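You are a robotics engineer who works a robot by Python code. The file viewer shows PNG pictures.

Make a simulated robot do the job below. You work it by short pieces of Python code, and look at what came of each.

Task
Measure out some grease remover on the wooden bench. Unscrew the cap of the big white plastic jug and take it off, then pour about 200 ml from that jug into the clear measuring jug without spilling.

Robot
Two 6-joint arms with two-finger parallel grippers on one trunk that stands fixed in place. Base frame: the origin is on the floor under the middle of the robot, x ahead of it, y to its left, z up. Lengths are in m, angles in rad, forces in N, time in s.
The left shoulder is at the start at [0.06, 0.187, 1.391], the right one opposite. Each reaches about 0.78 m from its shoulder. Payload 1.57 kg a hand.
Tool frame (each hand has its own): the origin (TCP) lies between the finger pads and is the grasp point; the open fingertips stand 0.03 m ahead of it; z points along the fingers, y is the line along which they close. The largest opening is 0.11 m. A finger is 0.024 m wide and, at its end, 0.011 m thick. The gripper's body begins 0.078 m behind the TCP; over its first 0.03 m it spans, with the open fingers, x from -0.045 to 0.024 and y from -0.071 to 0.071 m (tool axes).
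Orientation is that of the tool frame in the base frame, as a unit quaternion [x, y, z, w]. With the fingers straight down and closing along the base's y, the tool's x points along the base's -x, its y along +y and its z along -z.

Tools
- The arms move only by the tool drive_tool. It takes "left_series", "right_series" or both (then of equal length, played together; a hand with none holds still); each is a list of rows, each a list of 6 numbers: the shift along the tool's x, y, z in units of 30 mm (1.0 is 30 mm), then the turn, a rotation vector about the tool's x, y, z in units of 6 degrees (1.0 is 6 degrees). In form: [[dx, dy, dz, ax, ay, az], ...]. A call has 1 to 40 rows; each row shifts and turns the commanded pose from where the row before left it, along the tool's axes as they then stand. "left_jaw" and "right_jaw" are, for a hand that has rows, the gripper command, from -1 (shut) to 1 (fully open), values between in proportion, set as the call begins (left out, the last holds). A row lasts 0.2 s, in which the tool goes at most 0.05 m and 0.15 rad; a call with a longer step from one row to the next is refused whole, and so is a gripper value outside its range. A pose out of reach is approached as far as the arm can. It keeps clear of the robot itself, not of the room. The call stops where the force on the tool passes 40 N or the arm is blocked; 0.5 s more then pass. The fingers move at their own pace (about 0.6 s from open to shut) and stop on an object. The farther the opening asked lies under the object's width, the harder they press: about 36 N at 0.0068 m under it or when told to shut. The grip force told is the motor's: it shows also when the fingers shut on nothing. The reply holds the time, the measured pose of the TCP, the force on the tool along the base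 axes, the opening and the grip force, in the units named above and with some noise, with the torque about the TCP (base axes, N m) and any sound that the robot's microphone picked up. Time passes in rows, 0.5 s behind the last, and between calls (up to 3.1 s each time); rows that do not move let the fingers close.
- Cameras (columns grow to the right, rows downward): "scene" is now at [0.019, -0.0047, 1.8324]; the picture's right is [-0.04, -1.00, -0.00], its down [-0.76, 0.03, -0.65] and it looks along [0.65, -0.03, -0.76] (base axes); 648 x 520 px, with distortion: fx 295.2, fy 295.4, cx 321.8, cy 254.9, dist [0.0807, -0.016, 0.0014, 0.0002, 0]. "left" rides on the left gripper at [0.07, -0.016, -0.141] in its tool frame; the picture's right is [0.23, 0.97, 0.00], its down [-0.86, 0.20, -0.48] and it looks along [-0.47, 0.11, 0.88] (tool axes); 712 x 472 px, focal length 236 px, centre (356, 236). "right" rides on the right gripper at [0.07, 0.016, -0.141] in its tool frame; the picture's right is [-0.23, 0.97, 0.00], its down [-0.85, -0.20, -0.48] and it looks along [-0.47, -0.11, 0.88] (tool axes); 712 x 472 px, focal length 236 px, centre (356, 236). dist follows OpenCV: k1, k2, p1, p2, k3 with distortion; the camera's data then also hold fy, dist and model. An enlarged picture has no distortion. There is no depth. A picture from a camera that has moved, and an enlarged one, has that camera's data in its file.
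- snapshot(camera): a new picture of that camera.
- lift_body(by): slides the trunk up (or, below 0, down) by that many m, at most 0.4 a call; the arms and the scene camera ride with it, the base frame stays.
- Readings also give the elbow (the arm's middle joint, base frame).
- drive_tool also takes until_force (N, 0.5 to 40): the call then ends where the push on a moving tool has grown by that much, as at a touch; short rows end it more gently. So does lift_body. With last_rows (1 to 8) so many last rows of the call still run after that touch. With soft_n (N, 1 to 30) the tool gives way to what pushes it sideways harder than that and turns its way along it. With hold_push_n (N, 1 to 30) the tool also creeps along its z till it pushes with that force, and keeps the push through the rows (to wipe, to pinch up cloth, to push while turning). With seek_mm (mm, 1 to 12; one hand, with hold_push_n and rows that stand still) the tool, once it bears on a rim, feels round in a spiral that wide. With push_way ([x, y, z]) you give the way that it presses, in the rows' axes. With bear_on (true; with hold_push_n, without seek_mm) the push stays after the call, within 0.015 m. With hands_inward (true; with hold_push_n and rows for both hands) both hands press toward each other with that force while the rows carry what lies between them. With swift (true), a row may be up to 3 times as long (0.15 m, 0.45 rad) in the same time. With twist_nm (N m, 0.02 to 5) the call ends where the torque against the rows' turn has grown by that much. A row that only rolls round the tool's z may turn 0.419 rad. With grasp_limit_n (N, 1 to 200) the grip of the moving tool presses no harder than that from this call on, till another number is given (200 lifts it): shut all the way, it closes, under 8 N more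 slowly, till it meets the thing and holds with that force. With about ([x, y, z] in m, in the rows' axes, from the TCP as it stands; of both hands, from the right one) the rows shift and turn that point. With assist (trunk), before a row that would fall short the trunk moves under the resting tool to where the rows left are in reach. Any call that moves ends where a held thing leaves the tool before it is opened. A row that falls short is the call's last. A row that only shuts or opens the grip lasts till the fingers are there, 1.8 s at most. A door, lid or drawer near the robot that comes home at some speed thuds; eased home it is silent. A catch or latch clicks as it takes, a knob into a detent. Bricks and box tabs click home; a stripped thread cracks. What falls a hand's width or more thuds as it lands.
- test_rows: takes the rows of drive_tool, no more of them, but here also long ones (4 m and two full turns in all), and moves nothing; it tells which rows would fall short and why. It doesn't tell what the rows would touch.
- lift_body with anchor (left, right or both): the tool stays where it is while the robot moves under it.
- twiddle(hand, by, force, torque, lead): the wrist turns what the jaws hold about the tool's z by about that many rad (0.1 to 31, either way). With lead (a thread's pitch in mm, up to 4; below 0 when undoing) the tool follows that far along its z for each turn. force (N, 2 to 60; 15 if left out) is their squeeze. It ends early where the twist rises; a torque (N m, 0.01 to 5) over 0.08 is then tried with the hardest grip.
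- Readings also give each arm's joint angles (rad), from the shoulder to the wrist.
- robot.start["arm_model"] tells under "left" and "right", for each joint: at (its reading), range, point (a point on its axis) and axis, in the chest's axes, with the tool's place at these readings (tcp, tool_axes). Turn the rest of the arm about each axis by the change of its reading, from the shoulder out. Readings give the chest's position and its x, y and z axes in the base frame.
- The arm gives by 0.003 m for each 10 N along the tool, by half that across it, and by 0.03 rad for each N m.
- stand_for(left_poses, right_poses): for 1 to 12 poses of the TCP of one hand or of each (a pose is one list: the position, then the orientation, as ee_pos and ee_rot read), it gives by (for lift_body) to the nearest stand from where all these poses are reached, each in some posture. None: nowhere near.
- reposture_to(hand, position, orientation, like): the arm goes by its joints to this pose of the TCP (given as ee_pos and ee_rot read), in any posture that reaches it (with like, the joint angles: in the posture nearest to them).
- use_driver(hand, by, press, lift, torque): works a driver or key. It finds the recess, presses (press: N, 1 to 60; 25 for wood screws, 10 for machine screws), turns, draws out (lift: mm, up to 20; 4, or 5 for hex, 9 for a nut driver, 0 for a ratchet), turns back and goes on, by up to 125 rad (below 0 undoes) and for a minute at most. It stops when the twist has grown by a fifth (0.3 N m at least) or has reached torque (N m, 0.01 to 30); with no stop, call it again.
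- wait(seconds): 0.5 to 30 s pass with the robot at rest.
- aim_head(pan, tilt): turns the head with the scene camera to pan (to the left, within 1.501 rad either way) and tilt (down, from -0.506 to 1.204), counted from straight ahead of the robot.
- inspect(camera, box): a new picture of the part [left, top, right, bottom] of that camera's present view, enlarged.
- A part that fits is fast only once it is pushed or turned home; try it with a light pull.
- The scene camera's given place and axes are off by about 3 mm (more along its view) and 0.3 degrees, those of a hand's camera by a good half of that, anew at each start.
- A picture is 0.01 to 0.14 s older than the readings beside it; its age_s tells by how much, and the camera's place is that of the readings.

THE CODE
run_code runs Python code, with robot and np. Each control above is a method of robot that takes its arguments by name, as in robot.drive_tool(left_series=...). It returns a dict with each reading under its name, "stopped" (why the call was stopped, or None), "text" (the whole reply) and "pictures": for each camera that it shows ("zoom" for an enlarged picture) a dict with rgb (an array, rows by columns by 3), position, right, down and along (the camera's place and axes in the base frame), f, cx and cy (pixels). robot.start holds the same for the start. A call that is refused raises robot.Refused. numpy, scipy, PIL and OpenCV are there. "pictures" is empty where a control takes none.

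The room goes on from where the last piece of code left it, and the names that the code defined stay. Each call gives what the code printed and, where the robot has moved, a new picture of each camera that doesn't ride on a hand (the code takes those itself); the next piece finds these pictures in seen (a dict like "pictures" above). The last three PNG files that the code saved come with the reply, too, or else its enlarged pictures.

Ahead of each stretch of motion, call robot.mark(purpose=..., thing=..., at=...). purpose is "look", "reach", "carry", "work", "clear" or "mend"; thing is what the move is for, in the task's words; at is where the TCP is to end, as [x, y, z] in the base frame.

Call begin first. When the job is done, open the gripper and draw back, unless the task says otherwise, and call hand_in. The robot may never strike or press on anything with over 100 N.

Request:
begin()

```text
The code runs in /workdir/runs/start0.
t: 0.0
left_ee_pos: [0.3424, 0.0226, 1.389]
left_ee_rot: [0.0, 1.0, 0.001, 0.0]
left_force: [-0.3, -0.6, -0.1]
left_ft_torque: [0.01, 0.03, 0.0]
left_finger_gap: 0.1101
left_finger_force: 0.1
left_joint angles: [-0.527, 0.15, 0.0, 1.695, -0.002, 1.297, 0.527]
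left_elbow: [0.1249, 0.1479, 1.6674]
right_ee_pos: [0.3913, -0.358, 1.3093]
right_ee_rot: [-0.001, 1.0, -0.001, 0.0]
right_force: [-0.2, -0.3, -0.5]
right_ft_torque: [-0.01, 0.01, -0.02]
right_finger_gap: 0.1103
right_finger_force: 0.1
right_joint angles: [0.475, 0.374, 0.0, 1.7, 0.0, 1.07, -0.476]
right_elbow: [0.1798, -0.2487, 1.6441]
trunk travel left (down, up): [-0.919, 0.071]
chest position: [0.0014, -0.0013, 1.3906]
chest axes: [[1.0, 0.0, -0.0008], [0.0, 1.0, 0.0009], [0.0008, -0.0009, 1.0]]
head pan, tilt: [-0.04, 0.862]
at 0 s; pictures: scene
```

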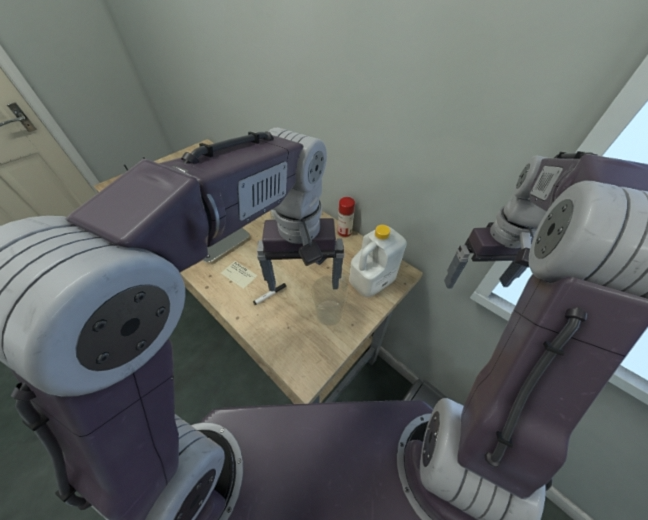

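```python
from PIL import Image
import json
print({k:v for k,v in robot.start.items() if k not in ('pictures',)})
def save(p,name,scale=1):
    im=Image.fromarray(p['rgb'])
    if scale!=1: im=im.resize((int(im.width*scale),int(im.height*scale)),Image.LANCZOS)
    im.save(name)
z=robot.inspect(camera='scene',box=[290,190,430,340])
print(z['text']); print({k:v for k,v in z['pictures']['zoom'].items() if k!='rgb'})
Z0=z['pictures']['zoom']; save(Z0,'z0.png')
L0=robot.snapshot(camera='left')['pictures']['left']; save(L0,'l0.png',1.5)
R0=robot.snapshot(camera='right')['pictures']['right']; save(R0,'r0.png',1.5)
```

```text
{'stopped': None, 'text': 't: 0.0\nleft_ee_pos: [0.3424, 0.0226, 1.389]\nleft_ee_rot: [0.0, 1.0, 0.001, 0.0]\nleft_force: [-0.3, -0.6, -0.1]\nleft_ft_torque: [0.01, 0.03, 0.0]\nleft_finger_gap: 0.1101\nleft_finger_force: 0.1\nleft_joint angles: [-0.527, 0.15, 0.0, 1.695, -0.002, 1.297, 0.527]\nleft_elbow: [0.1249, 0.1479, 1.6674]\nright_ee_pos: [0.3913, -0.358, 1.3093]\nright_ee_rot: [-0.001, 1.0, -0.001, 0.0]\nright_force: [-0.2, -0.3, -0.5]\nright_ft_torque: [-0.01, 0.01, -0.02]\nright_finger_gap: 0.1103\nright_finger_force: 0.1\nright_joint angles: [0.475, 0.374, 0.0, 1.7, 0.0, 1.07, -0.476]\nright_elbow: [0.1798, -0.2487, 1.6441]\ntrunk travel left (down, up): [-0.919, 0.071]\nchest position: [0.0014, -0.0013, 1.3906]\nchest axes: [[1.0, 0.0, -0.0008], [0.0, 1.0, 0.0009], [0.0008, -0.0009, 1.0]]\nhead pan, tilt: [-0.04, 0.862]', 't': 0.0, 'left_ee_pos': [0.3424, 0.0226, 1.389], 'left_ee_rot': [0.0, 1.0, 0.001, 0.0], 'left_force': [-0.3, -0.6, -0.1], 'left_ft_torque': [0.01, 0.03, 0.0], 'left_finger_gap': 0.1101, 'left_finger_force': 0.1, 'left_joint angles': [-0.527, 0.15, 0.0, 1.695, -0.002, 1.297, 0.527], 'left_elbow': [0.1249, 0.1479, 1.6674], 'right_ee_pos':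 [0.3913, -0.358, 1.3093], 'right_ee_rot': [-0.001, 1.0, -0.001, 0.0], 'right_force': [-0.2, -0.3, -0.5], 'right_ft_torque': [-0.01, 0.01, -0.02], 'right_finger_gap': 0.1103, 'right_finger_force': 0.1, 'right_joint angles': [0.475, 0.374, 0.0, 1.7, 0.0, 1.07, -0.476], 'right_elbow': [0.1798, -0.2487, 1.6441], 'trunk travel left (down, up)': [-0.919, 0.071], 'chest position': [0.0014, -0.0013, 1.3906], 'chest axes': [[1.0, 0.0, -0.0008], [0.0, 1.0, 0.0009], [0.0008, -0.0009, 1.0]], 'head pan, tilt': [-0.04, 0.862], 'arm_model': {'left': {'at': [-0.52657, 0.14992, 0.0, 1.69402, -0.0014, 1.29765, 0.52709], 'range': [[-2.25147, 2.25147], [-0.31416, 2.70526], [0.0, 0.0], [0.03491, 2.56563], [-2.86234, 2.86234], [-0.95993, 2.00713], [-3.00197, 3.00197]], 'point': [[0.0589, 0.1885, -0.0998], [0.0588, 0.1886, 0.0002], [0.0698, 0.1822, 0.085], [0.124, 0.1508, 0.2778], [0.1987, 0.1073, 0.2884], [0.341, 0.0246, 0.2425], [0.3412, 0.0246, 0.1725]], 'axis': [[-0.0008, 0.0009, 1.0], [0.5026, 0.8645, -0.0003], [0.0, 0.0, 0.0], [0.5026, 0.8645, -0.0003], [-0.8327, 0.4842, 0.2686], [0.5029, 0.8643, 0.0011], [-0.0017, -0.0003, 1.0]], 'slides': [False, False, False, False, False, False, False], 'tcp': [0.3414, 0.0247, -0.0005], 'tool_axes': [[-1.0, -0.0002, -0.0017], [-0.0002, 1.0, 0.0003], [0.0017, 0.0003, -1.0]]}, 'right': {'at': [0.47543, 0.37367, 0.0, 1.69908, -0.00052, 1.06919, -0.4763], 'range': [[-2.25147, 2.25147], [-0.31416, 2.70526], [0.0, 0.0], [0.03491, 2.56563], [-2.86234, 2.86234], [-0.95993, 2.00713], [-3.00197, 3.00197]], 'point': [[0.0589, -0.1863, -0.0995], [0.0588, -0.1862, 0.0005], [0.0866, -0.2004, 0.0804], [0.179, -0.2479, 0.2545], [0.2559, -0.2876, 0.2451], [0.3892, -0.3562, 0.1631], [0.3892, -0.3563, 0.0931]], 'axis': [[0.0008, -0.0009, -1.0], [0.4578, 0.8891, -0.0004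], [0.0, 0.0, 0.0], [0.4578, 0.8891, -0.0004], [0.7798, -0.4017, -0.4802], [0.4575, 0.8892, -0.0009], [0.0002, -0.0011, -1.0]], 'slides': [False, False, False, False, False, False, False], 'tcp': [0.3893, -0.3565, -0.0799], 'tool_axes': [[-1.0, -0.0011, -0.0002], [-0.0011, 1.0, -0.0011], [0.0002, -0.0011, -1.0]]}}}
3.49 times; it has an f, cx and cy of its own
{'position': array([ 0.019 , -0.0047,  1.8324]), 'right': array([-3.950e-02, -9.992e-01, -8.000e-04]), 'down': array([-0.7589,  0.0305, -0.6505]), 'along': array([ 0.65  , -0.0251, -0.7595]), 'f': 1029.8, 'cx': 192.7, 'cy': 225.3, 'age_s': 0.085}
at 0 s; pictures: z0.png, l0.png, r0.png
```

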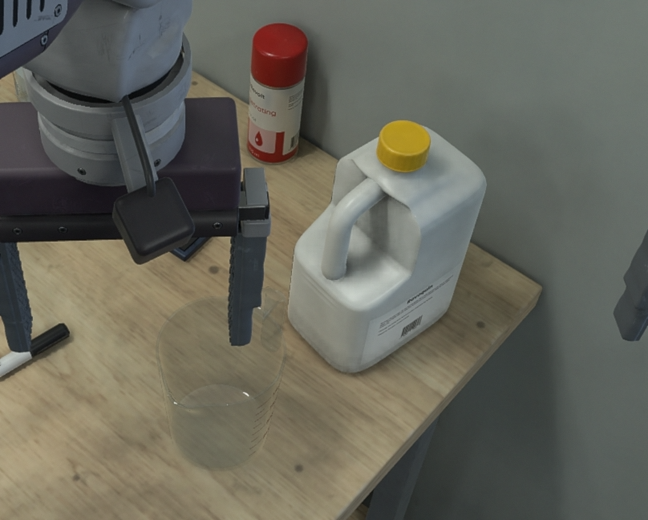

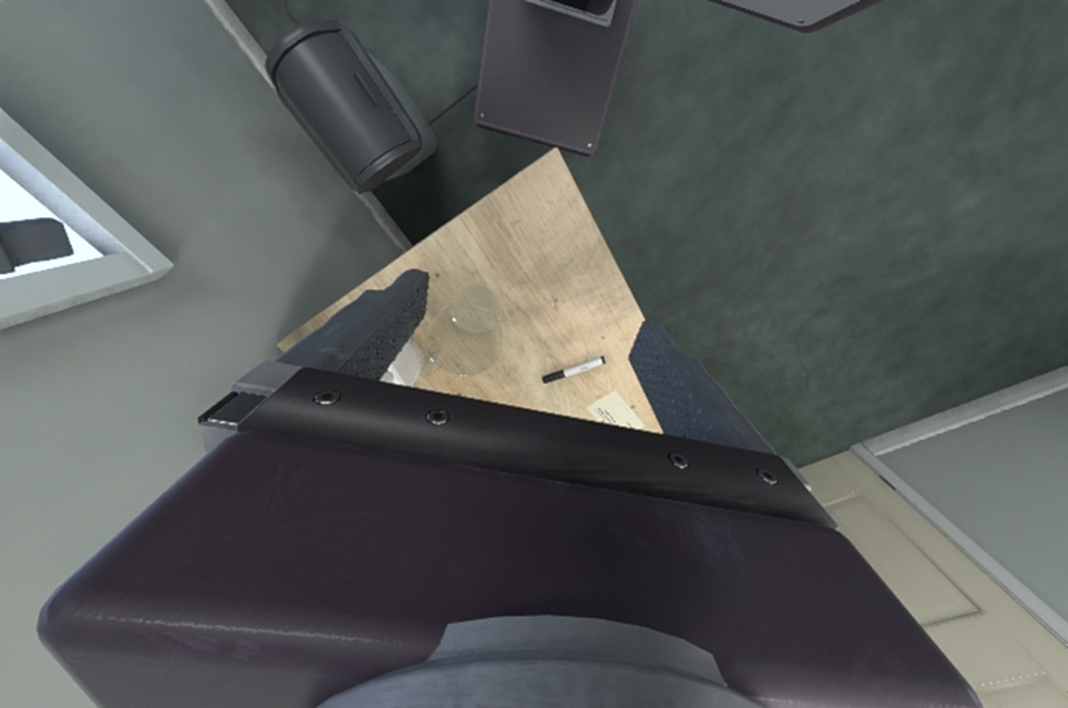

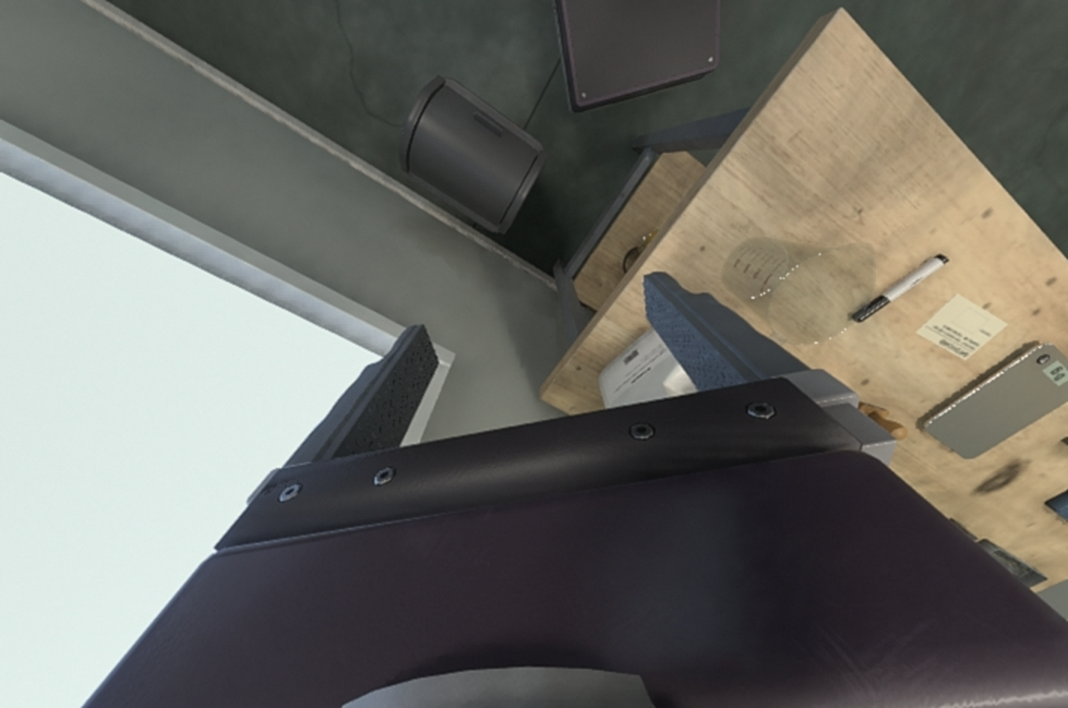

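```python
import cv2
from scipy.spatial.transform import Rotation as Rot
S0=robot.start['pictures']['scene']
print({k:v for k,v in S0.items() if k!='rgb'})
print({k:v for k,v in L0.items() if k!='rgb'})
print({k:v for k,v in R0.items() if k!='rgb'})
def ray(p,u,v):
    if 'dist' in p and p['dist'] is not None:
        K=np.array([[p['f'],0,p['cx']],[0,p.get('fy',p['f']),p['cy']],[0,0,1.]])
        x,y=cv2.undistortPoints(np.array([[[u,v]]],float),K,np.array(p['dist'],float))[0,0]
    else:
        x=(u-p['cx'])/p['f']; y=(v-p['cy'])/p['f']
    d=x*np.array(p['right'])+y*np.array(p['down'])+np.array(p['along'])
    return np.array(p['position'],float),d/np.linalg.norm(d)
def proj(p,X):
    X=np.atleast_2d(np.array(X,float))-np.array(p['position'])
    c=np.stack([X@p['right'],X@p['down'],X@p['along']],1)
    if 'dist' in p and p['dist'] is not None:
        K=np.array([[p['f'],0,p['cx']],[0,p.get('fy',p['f']),p['cy']],[0,0,1.]])
        return cv2.projectPoints(c,np.zeros(3),np.zeros(3),K,np.array(p['dist'],float))[0][:,0]
    return np.stack([p['cx']+p['f']*c[:,0]/c[:,2],p['cy']+p['f']*c[:,1]/c[:,2]],1)
def tri(*obs):
    A=np.zeros((3,3));b=np.zeros(3);rs=[]
    for p,u,v in obs:
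        o,d=ray(p,u,v);M=np.eye(3)-np.outer(d,d);A+=M;b+=M@o;rs.append((o,M))
    X=np.linalg.solve(A,b)
    return X.round(4),[round(float(np.linalg.norm(M@(X-o))),4) for o,M in rs]
def onz(p,u,v,z):
    o,d=ray(p,u,v);return (o+d*(z-o[2])/d[2]).round(4)
print('corner near',tri((L0,556/1.5,149/1.5),(R0,841/1.5,8/1.5)))
print('corner right',tri((Z0,542,288),(L0,278/1.5,348/1.5),(R0,541/1.5,391/1.5)))
print('marker black',tri((Z0,67,330),(L0,543/1.5,379/1.5),(R0,855/1.5,318/1.5)))
print('marker white',tri((S0,254,303),(L0,605/1.5,359/1.5),(R0,946/1.5,258/1.5)))
def zoom(cam,box,name=None):
    p=robot.inspect(camera=cam,box=box)['pictures']['zoom']
    if name: save(p,name,1.5)
    return p
Z1=zoom('scene',[335,215,425,302],'z1.png')
Z2=zoom('scene',[290,255,370,335],'z2.png')
ZR=zoom('right',[465,135,605,245],'z3.png')
```

```text
{'position': array([ 0.019 , -0.0047,  1.8324]), 'right': array([-3.950e-02, -9.992e-01, -8.000e-04]), 'down': array([-0.7589,  0.0305, -0.6505]), 'along': array([ 0.65  , -0.0251, -0.7595]), 'f': 295.2, 'cx': 321.8, 'cy': 254.9, 'fy': 295.4, 'dist': array([ 0.0807, -0.016 ,  0.0014,  0.0002,  0.    ]), 'model': 'radial', 'age_s': 0.085}
{'position': array([0.2724, 0.006 , 1.5311]), 'right': array([-0.2272,  0.9738,  0.002 ]), 'down': array([0.8548, 0.1984, 0.4796]), 'along': array([ 0.4666,  0.1107, -0.8775]), 'f': 236.4, 'cx': 356.0, 'cy': 236.0, 'age_s': 0.098}
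{'position': array([ 0.3221, -0.3422,  1.4495]), 'right': array([2.260e-01, 9.741e-01, 7.000e-04]), 'down': array([ 0.856 , -0.1989,  0.4772]), 'along': array([ 0.4649, -0.1072, -0.8788]), 'f': 236.4, 'cx': 356.0, 'cy': 236.0, 'age_s': 0.087}
corner near (array([0.2503, 0.0368, 0.9018]), [0.0006, 0.0006])
corner right (array([ 0.6987, -0.4162,  0.9069]), [0.0073, 0.0076, 0.0093])
marker black (array([0.6515, 0.1091, 0.924 ]), [0.0048, 0.0058, 0.0012])
marker white (array([0.5762, 0.2153, 0.9298]), [0.004, 0.0059, 0.002])
at 0 s; pictures: z1.png, z2.png, z3.png
```

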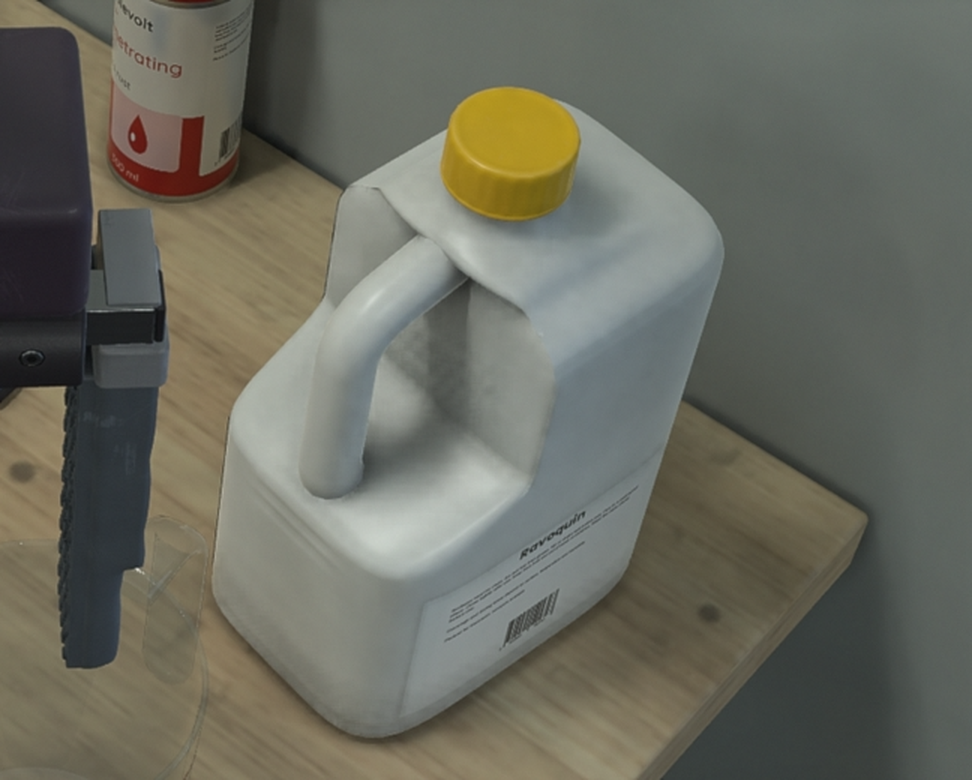

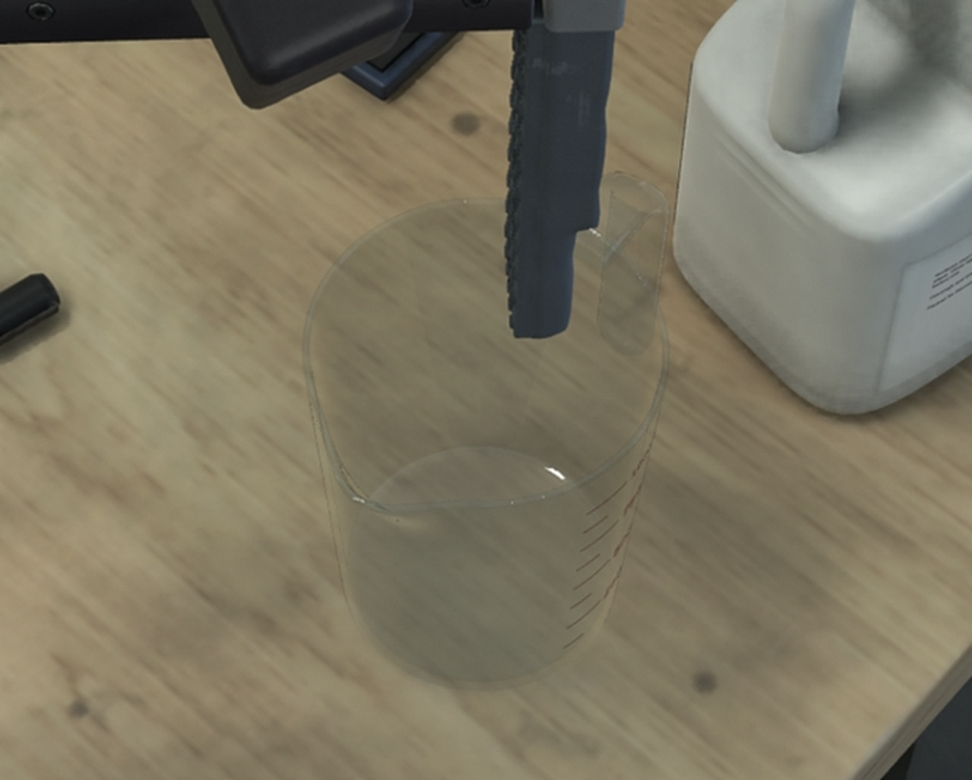

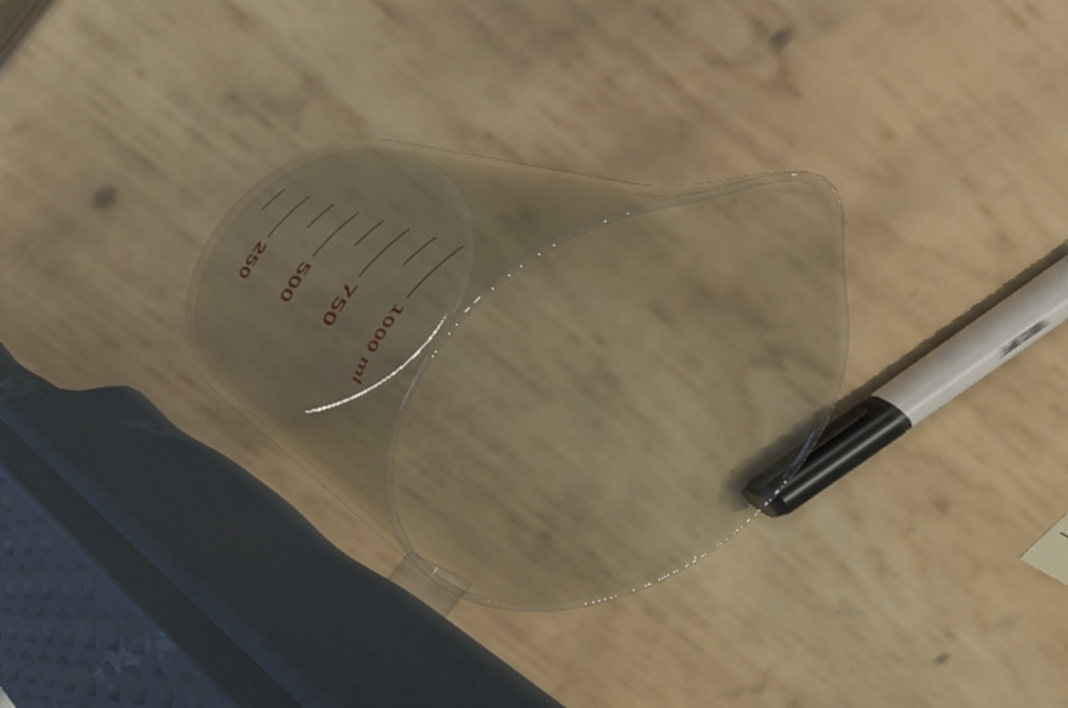

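```python
print(tri((Z2,705/1.5,682/1.5),(ZR,104/1.5,197/1.5)))
print(tri((Z2,78/1.5,708/1.5),(ZR,779/1.5,39/1.5)))
print('spout',tri((Z2,372/1.5,508/1.5),(ZR,828/1.5,178/1.5)))
ZL=zoom('left',[240,165,360,275],'z1.png')
ZR2=zoom('right',[350,190,490,290],'z2.png')
Z3=zoom('scene',[170,130,430,410],'z3.png')
```

```text
(array([ 0.4875, -0.1261,  0.9169]), [0.0002, 0.0002])
(array([0.4863, 0.0905, 0.9159]), [0.0003, 0.0003])
spout (array([ 0.4764, -0.0115,  1.0628]), [0.0017, 0.0017])
at 0 s; pictures: z1.png, z2.png, z3.png
```

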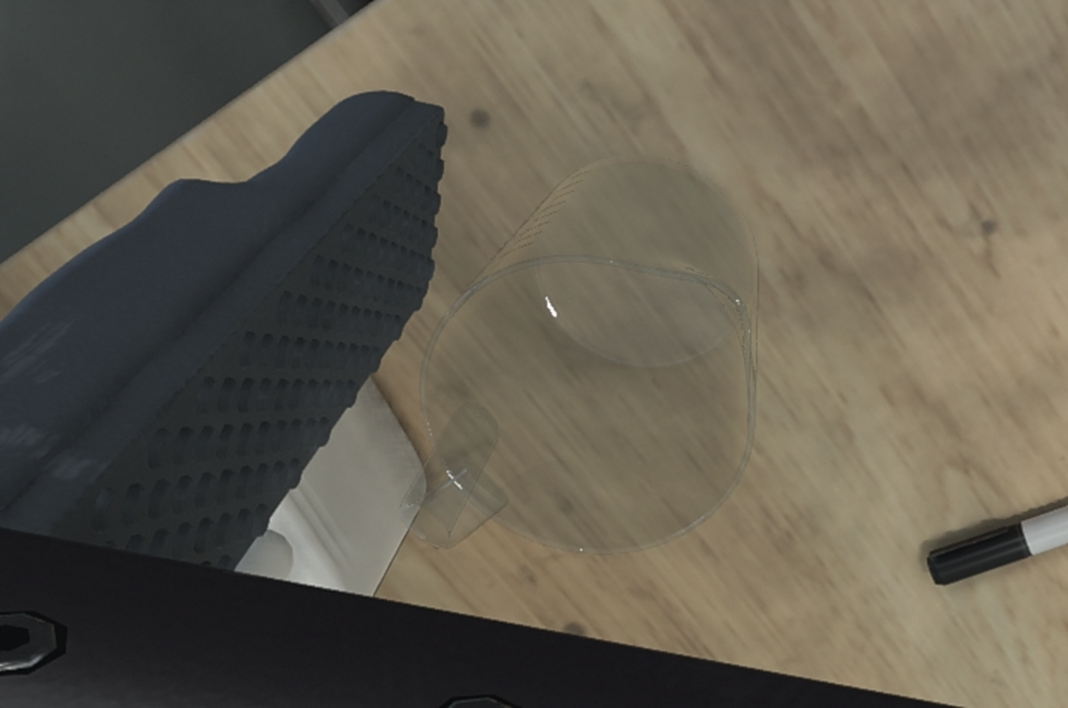

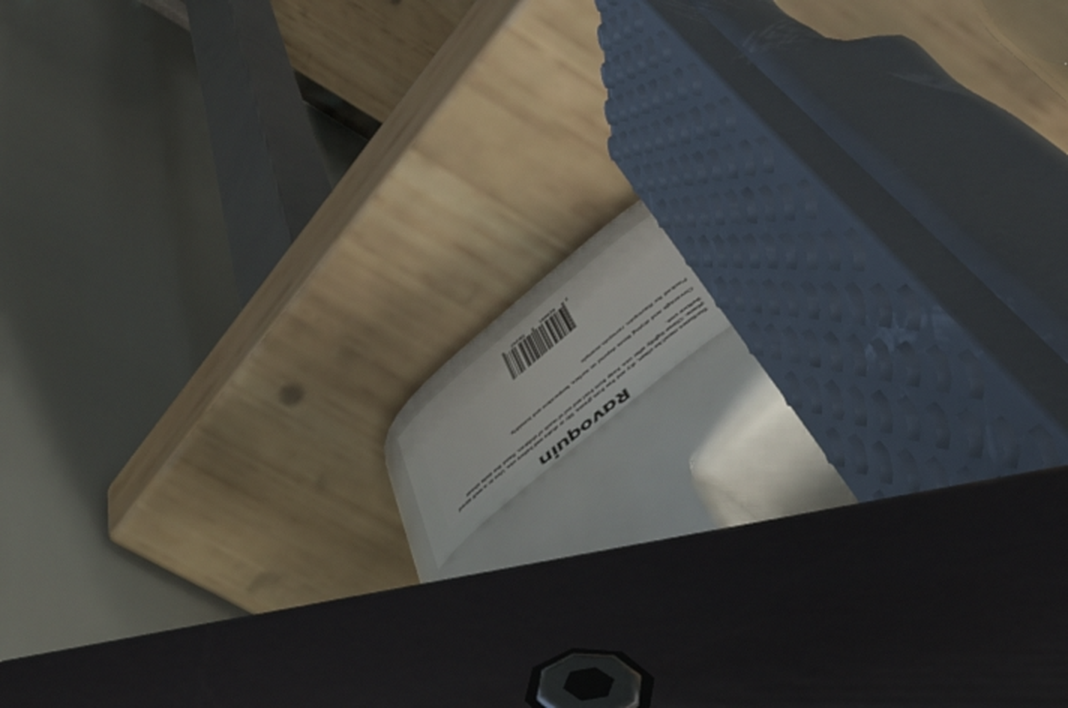

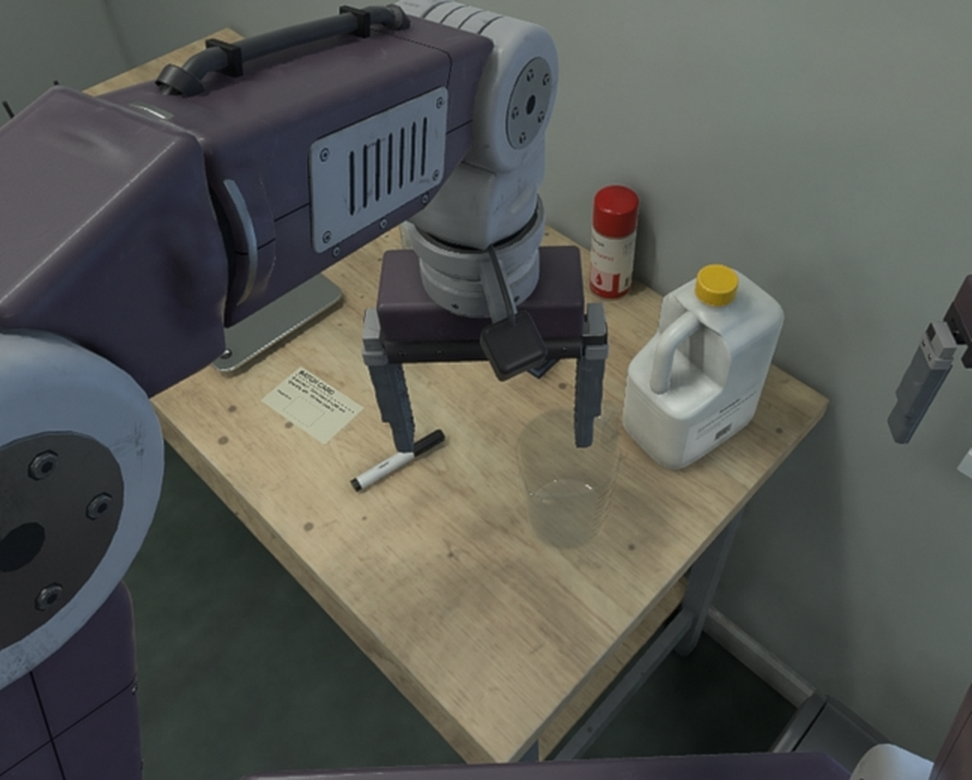

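```python
k=1/1.5
print(tri((Z2,705*k,682*k),(ZR,104*k,197*k),(ZL,480*k,118*k)))
print(tri((Z2,78*k,708*k),(ZR,779*k,39*k),(ZL,988*k,227*k)))
print(tri((Z1,709*k,612*k),(ZR2,291*k,394*k)))
print('corner',tri((Z1,868*k,514*k),(ZR2,111*k,538*k)))
print('R',tri((Z1,521*k,556*k),(ZR2,629*k,394*k)))
print('n',tri((Z1,585*k,514*k),(ZR2,541*k,461*k)))
print('barcode',tri((Z1,558*k,590*k),(ZR2,513*k,379*k)),tri((Z1,509*k,623*k),(ZR2,576*k,326*k)))
print('notch',tri((Z1,531*k,482*k),(ZR2,691*k,461*k)))
zb=0.916
for n,(u,v) in dict(a=(213,590),b=(235,635),c=(335,725),d=(385,738),e=(420,725),f=(600,600),g=(628,565)).items():
    print(n,onz(Z1,u*k,v*k,zb+0.004))
def fitcirc(P):
    P=np.array(P)[:,:2];A=np.c_[2*P,np.ones(len(P))];s=np.linalg.lstsq(A,(P**2).sum(1),rcond=None)[0]
    r=np.sqrt(s[2]+s[0]**2+s[1]**2);return s[:2].round(4),round(r,4),np.std(np.linalg.norm(P-s[:2],axis=1)).round(4)
rim={'Z2':(Z2,[(305,350),(330,268),(400,213),(465,200),(668,350),(655,412),(610,465)]),
'ZR':(ZR,[(555,245),(478,298),(410,390),(390,490),(520,610),(600,602),(700,556),(800,462)]),
'ZL':(ZL,[(470,292),(424,370),(432,440),(582,551),(680,532),(745,460),(540,262)])}
for z in [1.05,1.06,1.065,1.07,1.08]:
    print(z,[fitcirc([onz(p,u*k,v*k,z) for u,v in pts]) for p,pts in rim.values()])
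print('base',fitcirc([onz(ZR,u*k,v*k,zb+.002) for u,v in [(187,320),(215,230),(290,155),(370,140),(210,385)]]))
for z in [1.12,1.14,1.16,1.18,1.2]:
    print('cap',z,fitcirc([onz(Z1,u*k,v*k,z) for u,v in [(448,130),(470,98),(513,87),(560,102),(579,138),(555,170),(513,177),(470,163)]]))
print('bench',onz(Z3,515*k,760*k,zb),onz(Z3,150*k,400*k,zb),onz(Z3,828*k,402*k,zb),onz(Z3,230*k,28*k,zb),'can',onz(Z3,608*k,285*k,zb))
zoom('scene',[210,250,270,298],'z1.png');zoom('scene',[360,262,400,298],'z2.png');zoom('right',[395,220,455,270],'z3.png')
```

```text
(array([ 0.4888, -0.1233,  0.9098]), [0.0041, 0.0011, 0.0047])
(array([0.4862, 0.0939, 0.9124]), [0.0037, 0.0012, 0.0048])
(array([ 0.6451, -0.338 ,  0.9237]), [0.0002, 0.0002])
corner (array([ 0.6897, -0.4154,  0.9284]), [0.0002, 0.0002])
R (array([ 0.6124, -0.239 ,  1.0137]), [0.0007, 0.0007])
n (array([ 0.631 , -0.2673,  1.0137]), [0.0004, 0.0004])
barcode (array([ 0.6304, -0.2649,  0.9648]), [0.0006, 0.0006]) (array([ 0.6151, -0.2425,  0.9647]), [0.0005, 0.0005])
notch (array([ 0.6087, -0.2348,  1.0613]), [0.0014, 0.0014])
a [ 0.667  -0.1331  0.92  ]
b [ 0.6438 -0.1399  0.92  ]
c [ 0.5983 -0.1758  0.92  ]
d [ 0.5913 -0.1951  0.92  ]
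e [ 0.5969 -0.2101  0.92  ]
f [ 0.6553 -0.2949  0.92  ]
g [ 0.6729 -0.3103  0.92  ]
1.05 [(array([ 0.541 , -0.0506]), np.float64(0.0588), np.float64(0.0004)), (array([ 0.5399, -0.0438]), np.float64(0.0589), np.float64(0.0003)), (array([ 0.5353, -0.0433]), np.float64(0.058), np.float64(0.0002))]
1.06 [(array([ 0.5343, -0.05  ]), np.float64(0.0581), np.float64(0.0004)), (array([ 0.5344, -0.0512]), np.float64(0.0574), np.float64(0.0003)), (array([ 0.5299, -0.0423]), np.float64(0.0568), np.float64(0.0002))]
1.065 [(array([ 0.531 , -0.0497]), np.float64(0.0577), np.float64(0.0004)), (array([ 0.5318, -0.055 ]), np.float64(0.0567), np.float64(0.0003)), (array([ 0.5272, -0.0418]), np.float64(0.0562), np.float64(0.0002))]
1.07 [(array([ 0.5276, -0.0494]), np.float64(0.0573), np.float64(0.0004)), (array([ 0.529 , -0.0587]), np.float64(0.056), np.float64(0.0003)), (array([ 0.5244, -0.0412]), np.float64(0.0556), np.float64(0.0002))]
1.08 [(array([ 0.5209, -0.0488]), np.float64(0.0566), np.float64(0.0004)), (array([ 0.5236, -0.0662]), np.float64(0.0544), np.float64(0.0003)), (array([ 0.519 , -0.0403]), np.float64(0.0543), np.float64(0.0002))]
base (array([ 0.5352, -0.0497]), np.float64(0.0488), np.float64(0.0009))
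cap 1.12 (array([ 0.7338, -0.241 ]), np.float64(0.0247), np.float64(0.0006))
cap 1.14 (array([ 0.7138, -0.2344]), np.float64(0.024), np.float64(0.0006))
cap 1.16 (array([ 0.6937, -0.2278]), np.float64(0.0233), np.float64(0.0006))
cap 1.18 (array([ 0.6736, -0.2212]), np.float64(0.0226), np.float64(0.0006))
cap 1.2 (array([ 0.6536, -0.2145]), np.float64(0.0219), np.float64(0.0006))
bench [0.2563 0.0172 0.916 ] [0.734  0.5099 0.916 ] [ 0.6933 -0.4178  0.916 ] [1.7395 0.6057 0.916 ] can [ 0.9303 -0.1371  0.916 ]
at 0 s; pictures: z1.png, z2.png, z3.png
```

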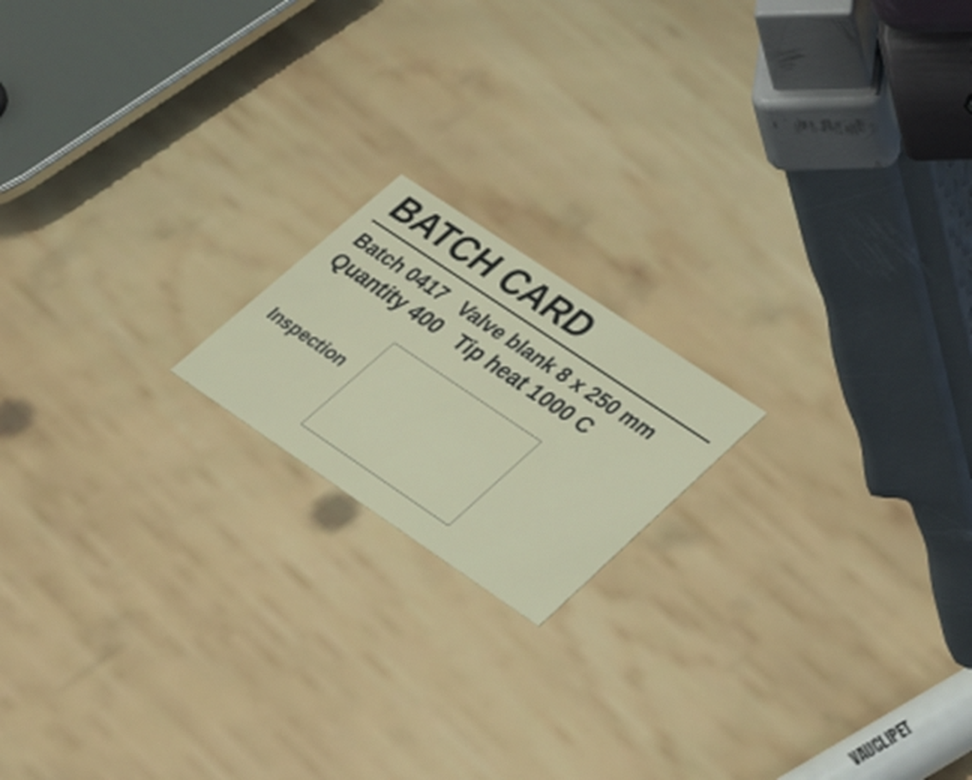

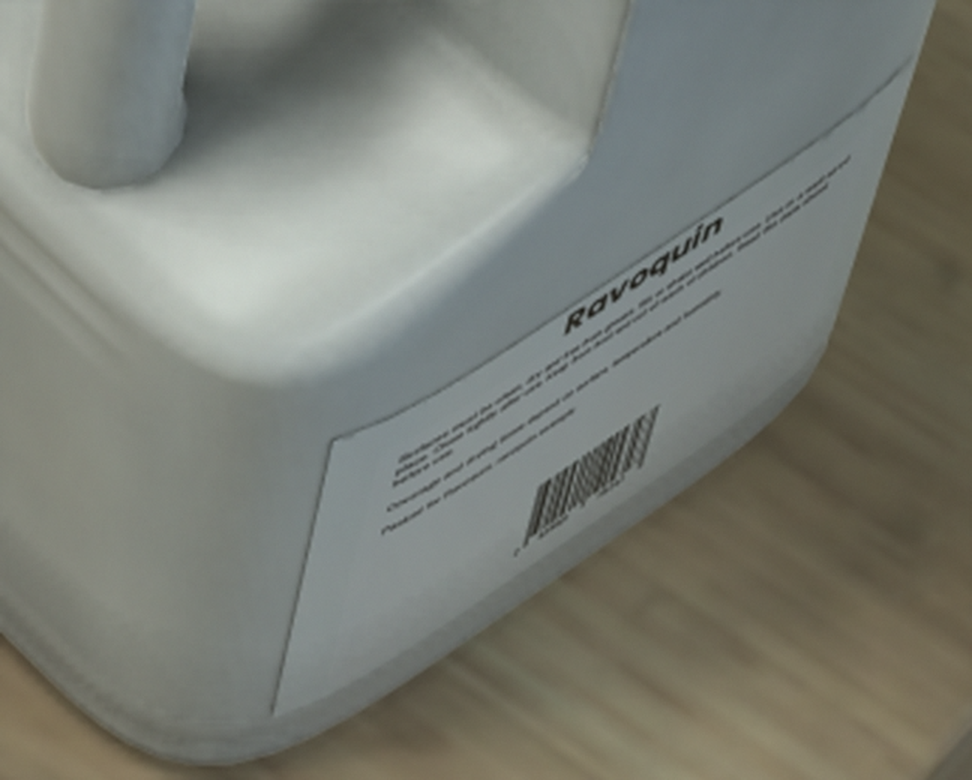

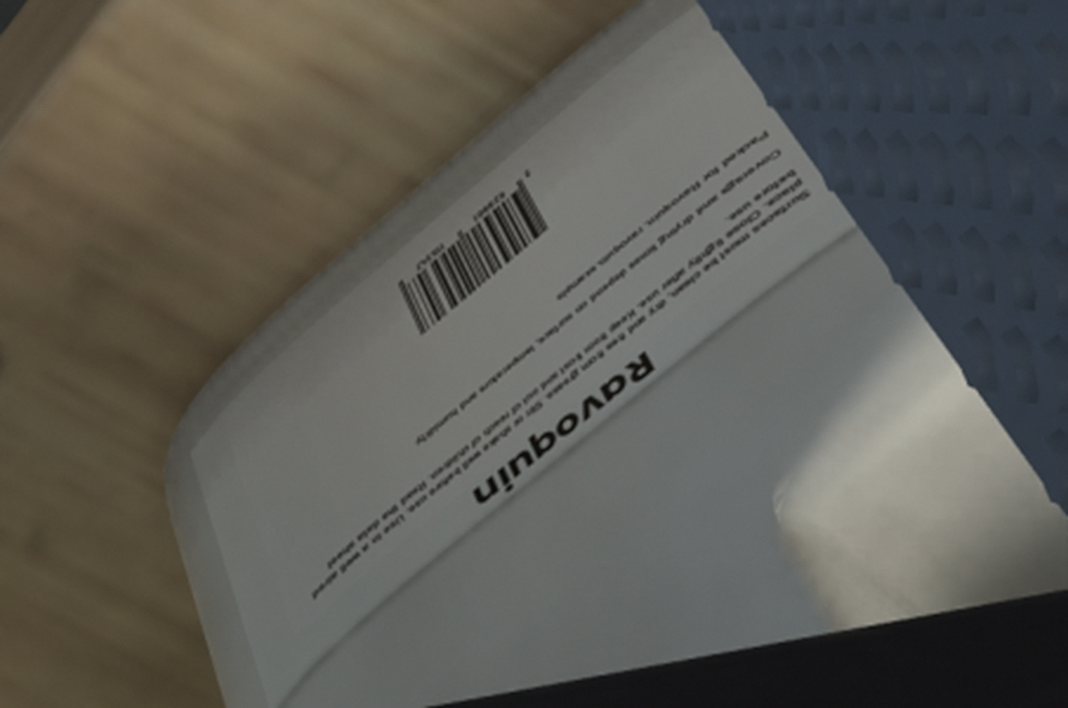

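```python
from scipy.optimize import least_squares
np.set_printoptions(precision=4,suppress=True,linewidth=160)
for p in (S0,Z0,Z1,Z2,Z3): p['cam']='scene'
for p in (L0,ZL): p['cam']='left'
for p in (R0,ZR,ZR2): p['cam']='right'
def corr(p,e):
    q=dict(p);B=np.stack([p['right'],p['down'],p['along']],1)
    B2=B@Rot.from_rotvec(e[3:]).as_matrix()
    q['position']=np.array(p['position'])+B@e[:3];q['right'],q['down'],q['along']=B2.T
    return q
obs=[([(Z2,705,682),(ZR,104,197),(ZL,480,118)],1),([(Z2,78,708),(ZR,779,39),(ZL,988,227)],1),([(Z1,709,612),(ZR2,291,394)],1),
([(Z2,466,123),(ZL,574,631)],1),
([(Z1,521,556),(ZR2,629,394)],0),([(Z1,585,514),(ZR2,541,461)],0),([(Z1,558,590),(ZR2,513,379)],0),([(Z1,509,623),(ZR2,576,326)],0),([(Z1,531,482),(ZR2,691,461)],0)]
X0=np.array([tri(*[(p,u*k,v*k) for p,u,v in o])[0] for o,_ in obs])
sig={'scene':np.r_[.003,.003,.005,[.0052]*3],'left':np.r_[.0018,.0018,.003,[.003]*3],'right':np.r_[.0018,.0018,.003,[.003]*3]}
def res(x):
    E={'scene':x[:6],'left':x[6:12],'right':x[12:18]};zb=x[18];cx,cy,cz,cr=x[19:23];X=x[23:].reshape(-1,3)
    r=[E[c]/sig[c] for c in E]
    for (o,ob),P in zip(obs,X):
        for p,u,v in o: r.append((proj(corr(p,E[p['cam']]),P)[0]-[u*k,v*k])/1.5)
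        if ob: r.append([(P[2]-zb)/.0003])
    for p,pts in rim.values():
        q=corr(p,E[p['cam']])
        for u,v in pts:
            o,d=ray(q,u*k,v*k);P=o+d*(cz-o[2])/d[2];r.append([(np.hypot(P[0]-cx,P[1]-cy)-cr)/.0007])
    return np.concatenate(r)
s=least_squares(res,np.r_[np.zeros(18),.916,.534,-.048,1.058,.058,X0.ravel()],x_scale=0.003)
x=s.x;print(s.cost,x[:18].reshape(3,6),x[18:23],x[23:].reshape(-1,3))
print(np.sqrt(np.diag(np.linalg.inv(s.jac.T@s.jac)))[18:23])
E={'scene':x[:6],'left':x[6:12],'right':x[12:18]};XB=x[23:].reshape(-1,3);zb=x[18];MJ=x[19:23]
C=lambda p:corr(p,E[p['cam']])
a=(XB[5]-XB[4])+(XB[7]-XB[6]);a[2]=0;a/=np.linalg.norm(a);n=np.array([-a[1],a[0],0]);print(a,np.degrees(np.arctan2(a[1],a[0])))
def onpl(p,u,v,P0,n):
    o,d=ray(p,u,v);return o+d*((P0-o)@n)/(d@n)
F0=(XB[4]+XB[5])/2
loc=lambda P:np.array([(P-F0)@a,(P-F0)@n,P[2]])
z1=C(Z1)
for nm,(u,v) in dict(a=(213,590),b=(235,635),c=(335,725),d=(385,738),e=(420,725),f=(600,600),g=(628,565)).items():
    print(nm,loc(onz(z1,u*k,v*k,zb+0.006)))
for z in [1.16,1.17,1.18,1.19]:
    c,r,_=fitcirc([onz(z1,u*k,v*k,z) for u,v in [(448,130),(470,98),(513,87),(560,102),(579,138),(555,170),(513,177),(470,163)]]);print(loc(np.r_[c,z]),c,r)
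print('notch',loc(XB[8]),loc(onz(z1,325*k,297*k,XB[8][2])))
```

```text
9.497037543112668 [[-0.002   0.001  -0.0002 -0.002  -0.0037 -0.0024]
 [-0.001   0.0009 -0.0017 -0.0018 -0.0017 -0.0004]
 [ 0.     -0.0008  0.0012  0.0017 -0.0005 -0.0002]] [ 0.9063  0.538  -0.0452  1.05    0.0585] [[ 0.4895 -0.1223  0.9063]
 [ 0.4876  0.0967  0.9063]
 [ 0.654  -0.3377  0.9063]
 [ 0.7407 -0.0506  0.9063]
 [ 0.6189 -0.2365  1.001 ]
 [ 0.6385 -0.2653  1.    ]
 [ 0.6378 -0.2628  0.9501]
 [ 0.6216 -0.24    0.9508]
 [ 0.6148 -0.2321  1.0491]]
[0.0058 0.0028 0.0018 0.0044 0.0005]
[ 0.4957 -0.8685  0.    ] -60.28412361742684
a [-0.0868  0.096   0.9123]
b [-0.0923  0.0723  0.9123]
c [-0.0834  0.0147  0.9123]
d [-0.0699 -0.0009  0.9123]
e [-0.054  -0.0035  0.9123]
f [0.0492 0.0056 0.9123]
g [0.0713 0.0132 0.9123]
[0.0049 0.0683 1.16  ] [ 0.6904 -0.2213] 0.0232
[-0.0028  0.0612  1.17  ] [ 0.6804 -0.2181] 0.0228
[-0.0106  0.0541  1.18  ] [ 0.6704 -0.2148] 0.0225
[-0.0185  0.0471  1.19  ] [ 0.6604 -0.2115] 0.0222
notch [-0.0231 -0.0027  1.0491] [-0.0316  0.1139  1.0491]
at 0 s; pictures: none, as the robot has not moved
```

```python
a=(XB[5]-XB[4])+(XB[6]-XB[7]);a[2]=0;a/=np.linalg.norm(a);n=np.array([-a[1],a[0],0]);print(a,np.degrees(np.arctan2(a[1],a[0])))
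for nm,(u,v) in dict(a=(213,590),b=(235,635),c=(335,725),d=(385,738),e=(420,725),f=(600,600),g=(628,565)).items():
    print(nm,loc(onz(z1,u*k,v*k,zb+0.006)))
for z in [1.16,1.165,1.17,1.175,1.18]:
    c,r,_=fitcirc([onz(z1,u*k,v*k,z) for u,v in [(448,130),(470,98),(513,87),(560,102),(579,138),(555,170),(513,177),(470,163)]]);print(loc(np.r_[c,z]),c,r)
print('notch',loc(XB[8]),loc(onz(z1,325*k,297*k,XB[8][2])))
for hw in [0.056,0.059]:
    print(hw)
    for nm,(u,v) in dict(base=(331,470),v1=(337,420),v2=(343,370),b1=(350,330),b2=(372,303),b3=(405,278),end=(443,257),capc=(513,133),capb=(507,172)).items():
        P=onpl(z1,u*k,v*k,F0+n*hw,n);print(nm,loc(P),P)
print('handle dia',62*k/Z1['f']*((np.array([.64,-.17,1.07])-Z1['position'])@Z1['along']))
print('shoulder',loc(onpl(z1,553*k,370*k,F0,n)),loc(onpl(z1,722*k,250*k,F0+n*.01,n)))
Z4=zoom('scene',[358,230,392,266],'z1.png');Z4['cam']='scene'
```

```text
[ 0.5698 -0.8218  0.    ] -55.26271476012681
a [-0.0781  0.1032  0.9123]
b [-0.0856  0.0801  0.9123]
c [-0.0818  0.022   0.9123]
d [-0.0697  0.0052  0.9123]
e [-0.0541  0.0012  0.9123]
f [0.0495 0.0013 0.9123]
g [0.0722 0.007  0.9123]
[0.0109 0.0676 1.16  ] [ 0.6904 -0.2213] 0.0232
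[0.0067 0.0644 1.165 ] [ 0.6854 -0.2197] 0.023
[0.0026 0.0612 1.17  ] [ 0.6804 -0.2181] 0.0228
[-0.0016  0.058   1.175 ] [ 0.6754 -0.2165] 0.0227
[-0.0059  0.0548  1.18  ] [ 0.6704 -0.2148] 0.0225
notch [-0.0233 -0.0007  1.0491] [-0.0215  0.1162  1.0491]
0.056
base [-0.0706  0.056   1.0373] [ 0.6345 -0.161   1.0373]
v1 [-0.0718  0.056   1.0684] [ 0.6338 -0.1599  1.0684]
v2 [-0.073  0.056  1.098] [ 0.6331 -0.1589  1.098 ]
b1 [-0.0728  0.056   1.1198] [ 0.6332 -0.1591  1.1198]
b2 [-0.0635  0.056   1.128 ] [ 0.6385 -0.1668  1.128 ]
b3 [-0.0481  0.056   1.1311] [ 0.6473 -0.1794  1.1311]
end [-0.0294  0.056   1.1299] [ 0.6579 -0.1948  1.1299]
capc [-0.0048  0.056   1.1777] [ 0.672  -0.215   1.1777]
capb [-0.0034  0.056   1.1575] [ 0.6727 -0.2162  1.1575]
0.059
base [-0.0671  0.059   1.0316] [ 0.6389 -0.1621  1.0316]
v1 [-0.0684  0.059   1.0629] [ 0.6382 -0.1611  1.0629]
v2 [-0.0696  0.059   1.0927] [ 0.6375 -0.1601  1.0927]
b1 [-0.0694  0.059   1.1147] [ 0.6376 -0.1603  1.1147]
b2 [-0.06   0.059  1.123] [ 0.643  -0.1679  1.123 ]
b3 [-0.0445  0.059   1.126 ] [ 0.6518 -0.1807  1.126 ]
end [-0.0257  0.059   1.1248] [ 0.6625 -0.1962  1.1248]
capc [-0.0008  0.059   1.173 ] [ 0.6767 -0.2166  1.173 ]
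capb [0.0005 0.059  1.1526] [ 0.6775 -0.2177  1.1526]
handle dia 0.02306965799822785
shoulder [-0.0274  0.      1.1186] [0.0731 0.01   1.1069]
at 0 s; pictures: z1.png
```

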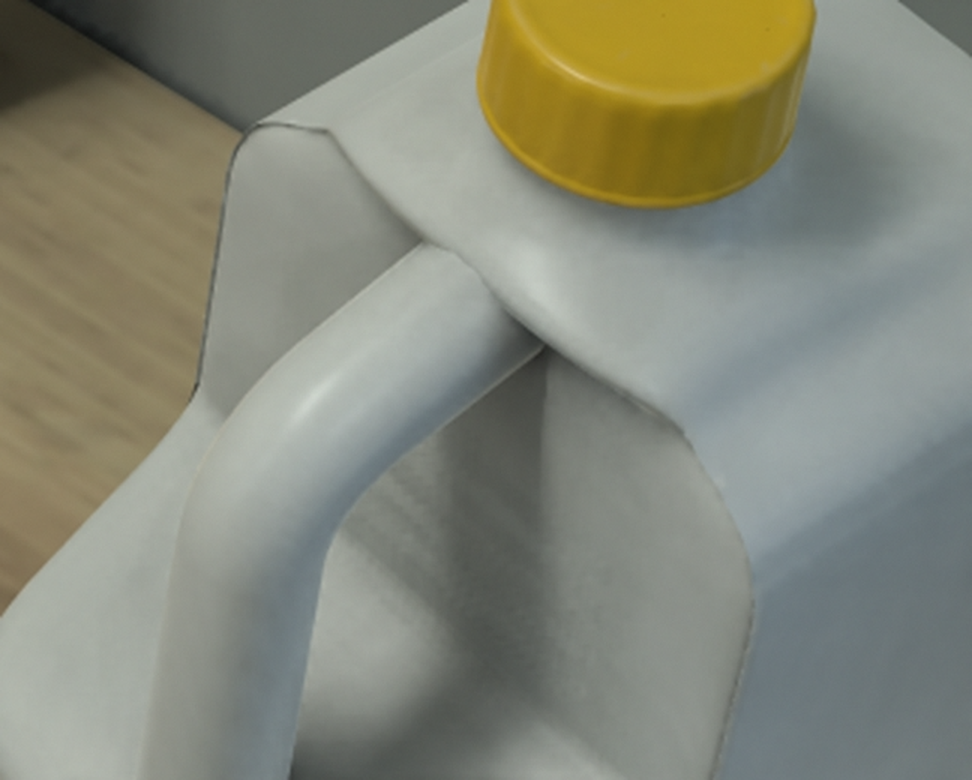

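```python
AM=robot.start['arm_model']
ST=dict(robot.start)
def fk(h,q,st=None,allp=False):
    st=st or ST;m=AM[h];R=np.eye(3);t=np.zeros(3);pts=[]
    for i in range(7):
        p=np.array(m['point'][i]);pts.append(R@p+t)
        if i==2: continue
        ax=np.array(m['axis'][i]);ax=ax/np.linalg.norm(ax)
        Ri=Rot.from_rotvec(ax*(q[i]-m['at'][i])).as_matrix()
        t=t+R@(p-Ri@p);R=R@Ri
    Cx=np.array(st['chest axes']).T;c=np.array(st['chest position'])
    P=Cx@(R@np.array(m['tcp'])+t)+c;Rt=Cx@R@np.array(m['tool_axes']).T
    if allp: return P,Rt,[Cx@p+c for p in pts]
    return P,Rt
IDX=[0,1,3,4,5,6]
def ik(h,P,R,q0,st=None,lim=True):
    rg=np.array(AM[h]['range'])[IDX]
    def f(x):
        q=np.zeros(7);q[IDX]=x;p,r=fk(h,q,st)
        return np.r_[p-P,0.3*Rot.from_matrix(r.T@R).as_rotvec()]
    x0=np.clip(np.array(q0)[IDX],rg[:,0]+1e-4,rg[:,1]-1e-4) if lim else np.array(q0)[IDX]
    s=least_squares(f,x0,bounds=(rg[:,0],rg[:,1]) if lim else (-np.inf,np.inf))
    q=np.zeros(7);q[IDX]=s.x;return q,np.linalg.norm(s.fun)
def pose(h,st=None):
    st=st or ST;return np.array(st[h+'_ee_pos']),Rot.from_quat(st[h+'_ee_rot']).as_matrix()
def Rside(head,roll=0,pitch=0):
    h=np.radians(head);z=np.array([np.cos(h),np.sin(h),0]);x=np.array([0,0,1.]);y=np.cross(z,x)
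    return np.stack([x,y,z],1)@Rot.from_euler('y',-pitch,degrees=True).as_matrix()@Rot.from_euler('z',roll,degrees=True).as_matrix()
def allik(h,P,R,N=30):
    rg=np.array(AM[h]['range']);out=[];rs=np.random.RandomState(0)
    for i in range(N):
        q,e=ik(h,np.array(P),R,rs.uniform(rg[:,0],rg[:,1]))
        if e<1e-3 and not any(np.abs(q-o).max()<.02 for o in out): out.append(q)
    return np.array(out)
print(fk('right',ST['right_joint angles']))
for nm,P,R in [('pre',(.53,-.234,1.085),Rside(35)),('grasp',(.636,-.16,1.085),Rside(35)),('lift',(.636,-.16,1.27),Rside(35)),('over',(.463,.167,1.27),Rside(60)),('spot',(.463,.167,1.085),Rside(60)),('pour',(.47,0,1.22),Rside(60,105)),('pour45',(.48,0.015,1.22),Rside(45,105))]:
    print(nm,allik('right',P,R,20))
def ortho(p,z,x0=.2,x1=1.05,y0=-.45,y1=.55,s=1000):
    xs=np.linspace(x1,x0,int((x1-x0)*s));ys=np.linspace(y1,y0,int((y1-y0)*s))
    X,Y=np.meshgrid(xs,ys,indexing='ij');uv=proj(p,np.c_[X.ravel(),Y.ravel(),np.full(X.size,z)]).reshape(*X.shape,2).astype(np.float32)
    im=cv2.remap(p['rgb'],uv[...,0],uv[...,1],cv2.INTER_CUBIC).copy()
    for g in np.arange(np.ceil(x0*10),x1*10)/10:
        r=int((x1-g)*s);cv2.line(im,(0,r),(im.shape[1],r),(0,90,255),1);cv2.putText(im,'%.1f'%g,(2,r-2),0,.45,(255,255,0))
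    for g in np.arange(np.ceil(y0*10),y1*10)/10:
        c=int((y1-g)*s);cv2.line(im,(c,0),(c,im.shape[0]),(0,90,255),1);cv2.putText(im,'%.1f'%g,(c+2,12),0,.45,(255,255,0))
    return im
Image.fromarray(ortho(C(Z3),zb)).save('z1.png');Image.fromarray(ortho(C(R0),zb)).save('z2.png')
```

```text
(array([ 0.3903, -0.3572,  1.3097]), array([[-1.    , -0.001 , -0.0022],
       [-0.001 ,  1.    ,  0.0011],
       [ 0.0022,  0.0011, -1.    ]]))
pre [[0.6014 1.6525 0.     1.4371 1.9289 1.5524 0.0487]]
grasp [[0.2884 1.7395 0.     1.0544 2.2125 1.3571 0.2764]]
lift [[0.2884 1.0973 0.     1.6672 2.2072 1.3396 0.3005]]
over [[-0.4736  1.0008  0.      2.0437  2.5658  1.4893  0.0527]]
spot [[-0.4736  1.6453  0.      1.4951  2.568   1.5697  0.0006]]
pour [[0.0791 1.1646 0.     2.0552 2.0141 1.6043 1.7619]]
pour45 [[-0.1233  1.1682  0.      2.2081  2.4659  1.7552  1.6865]]
at 0 s; pictures: z1.png, z2.png
```

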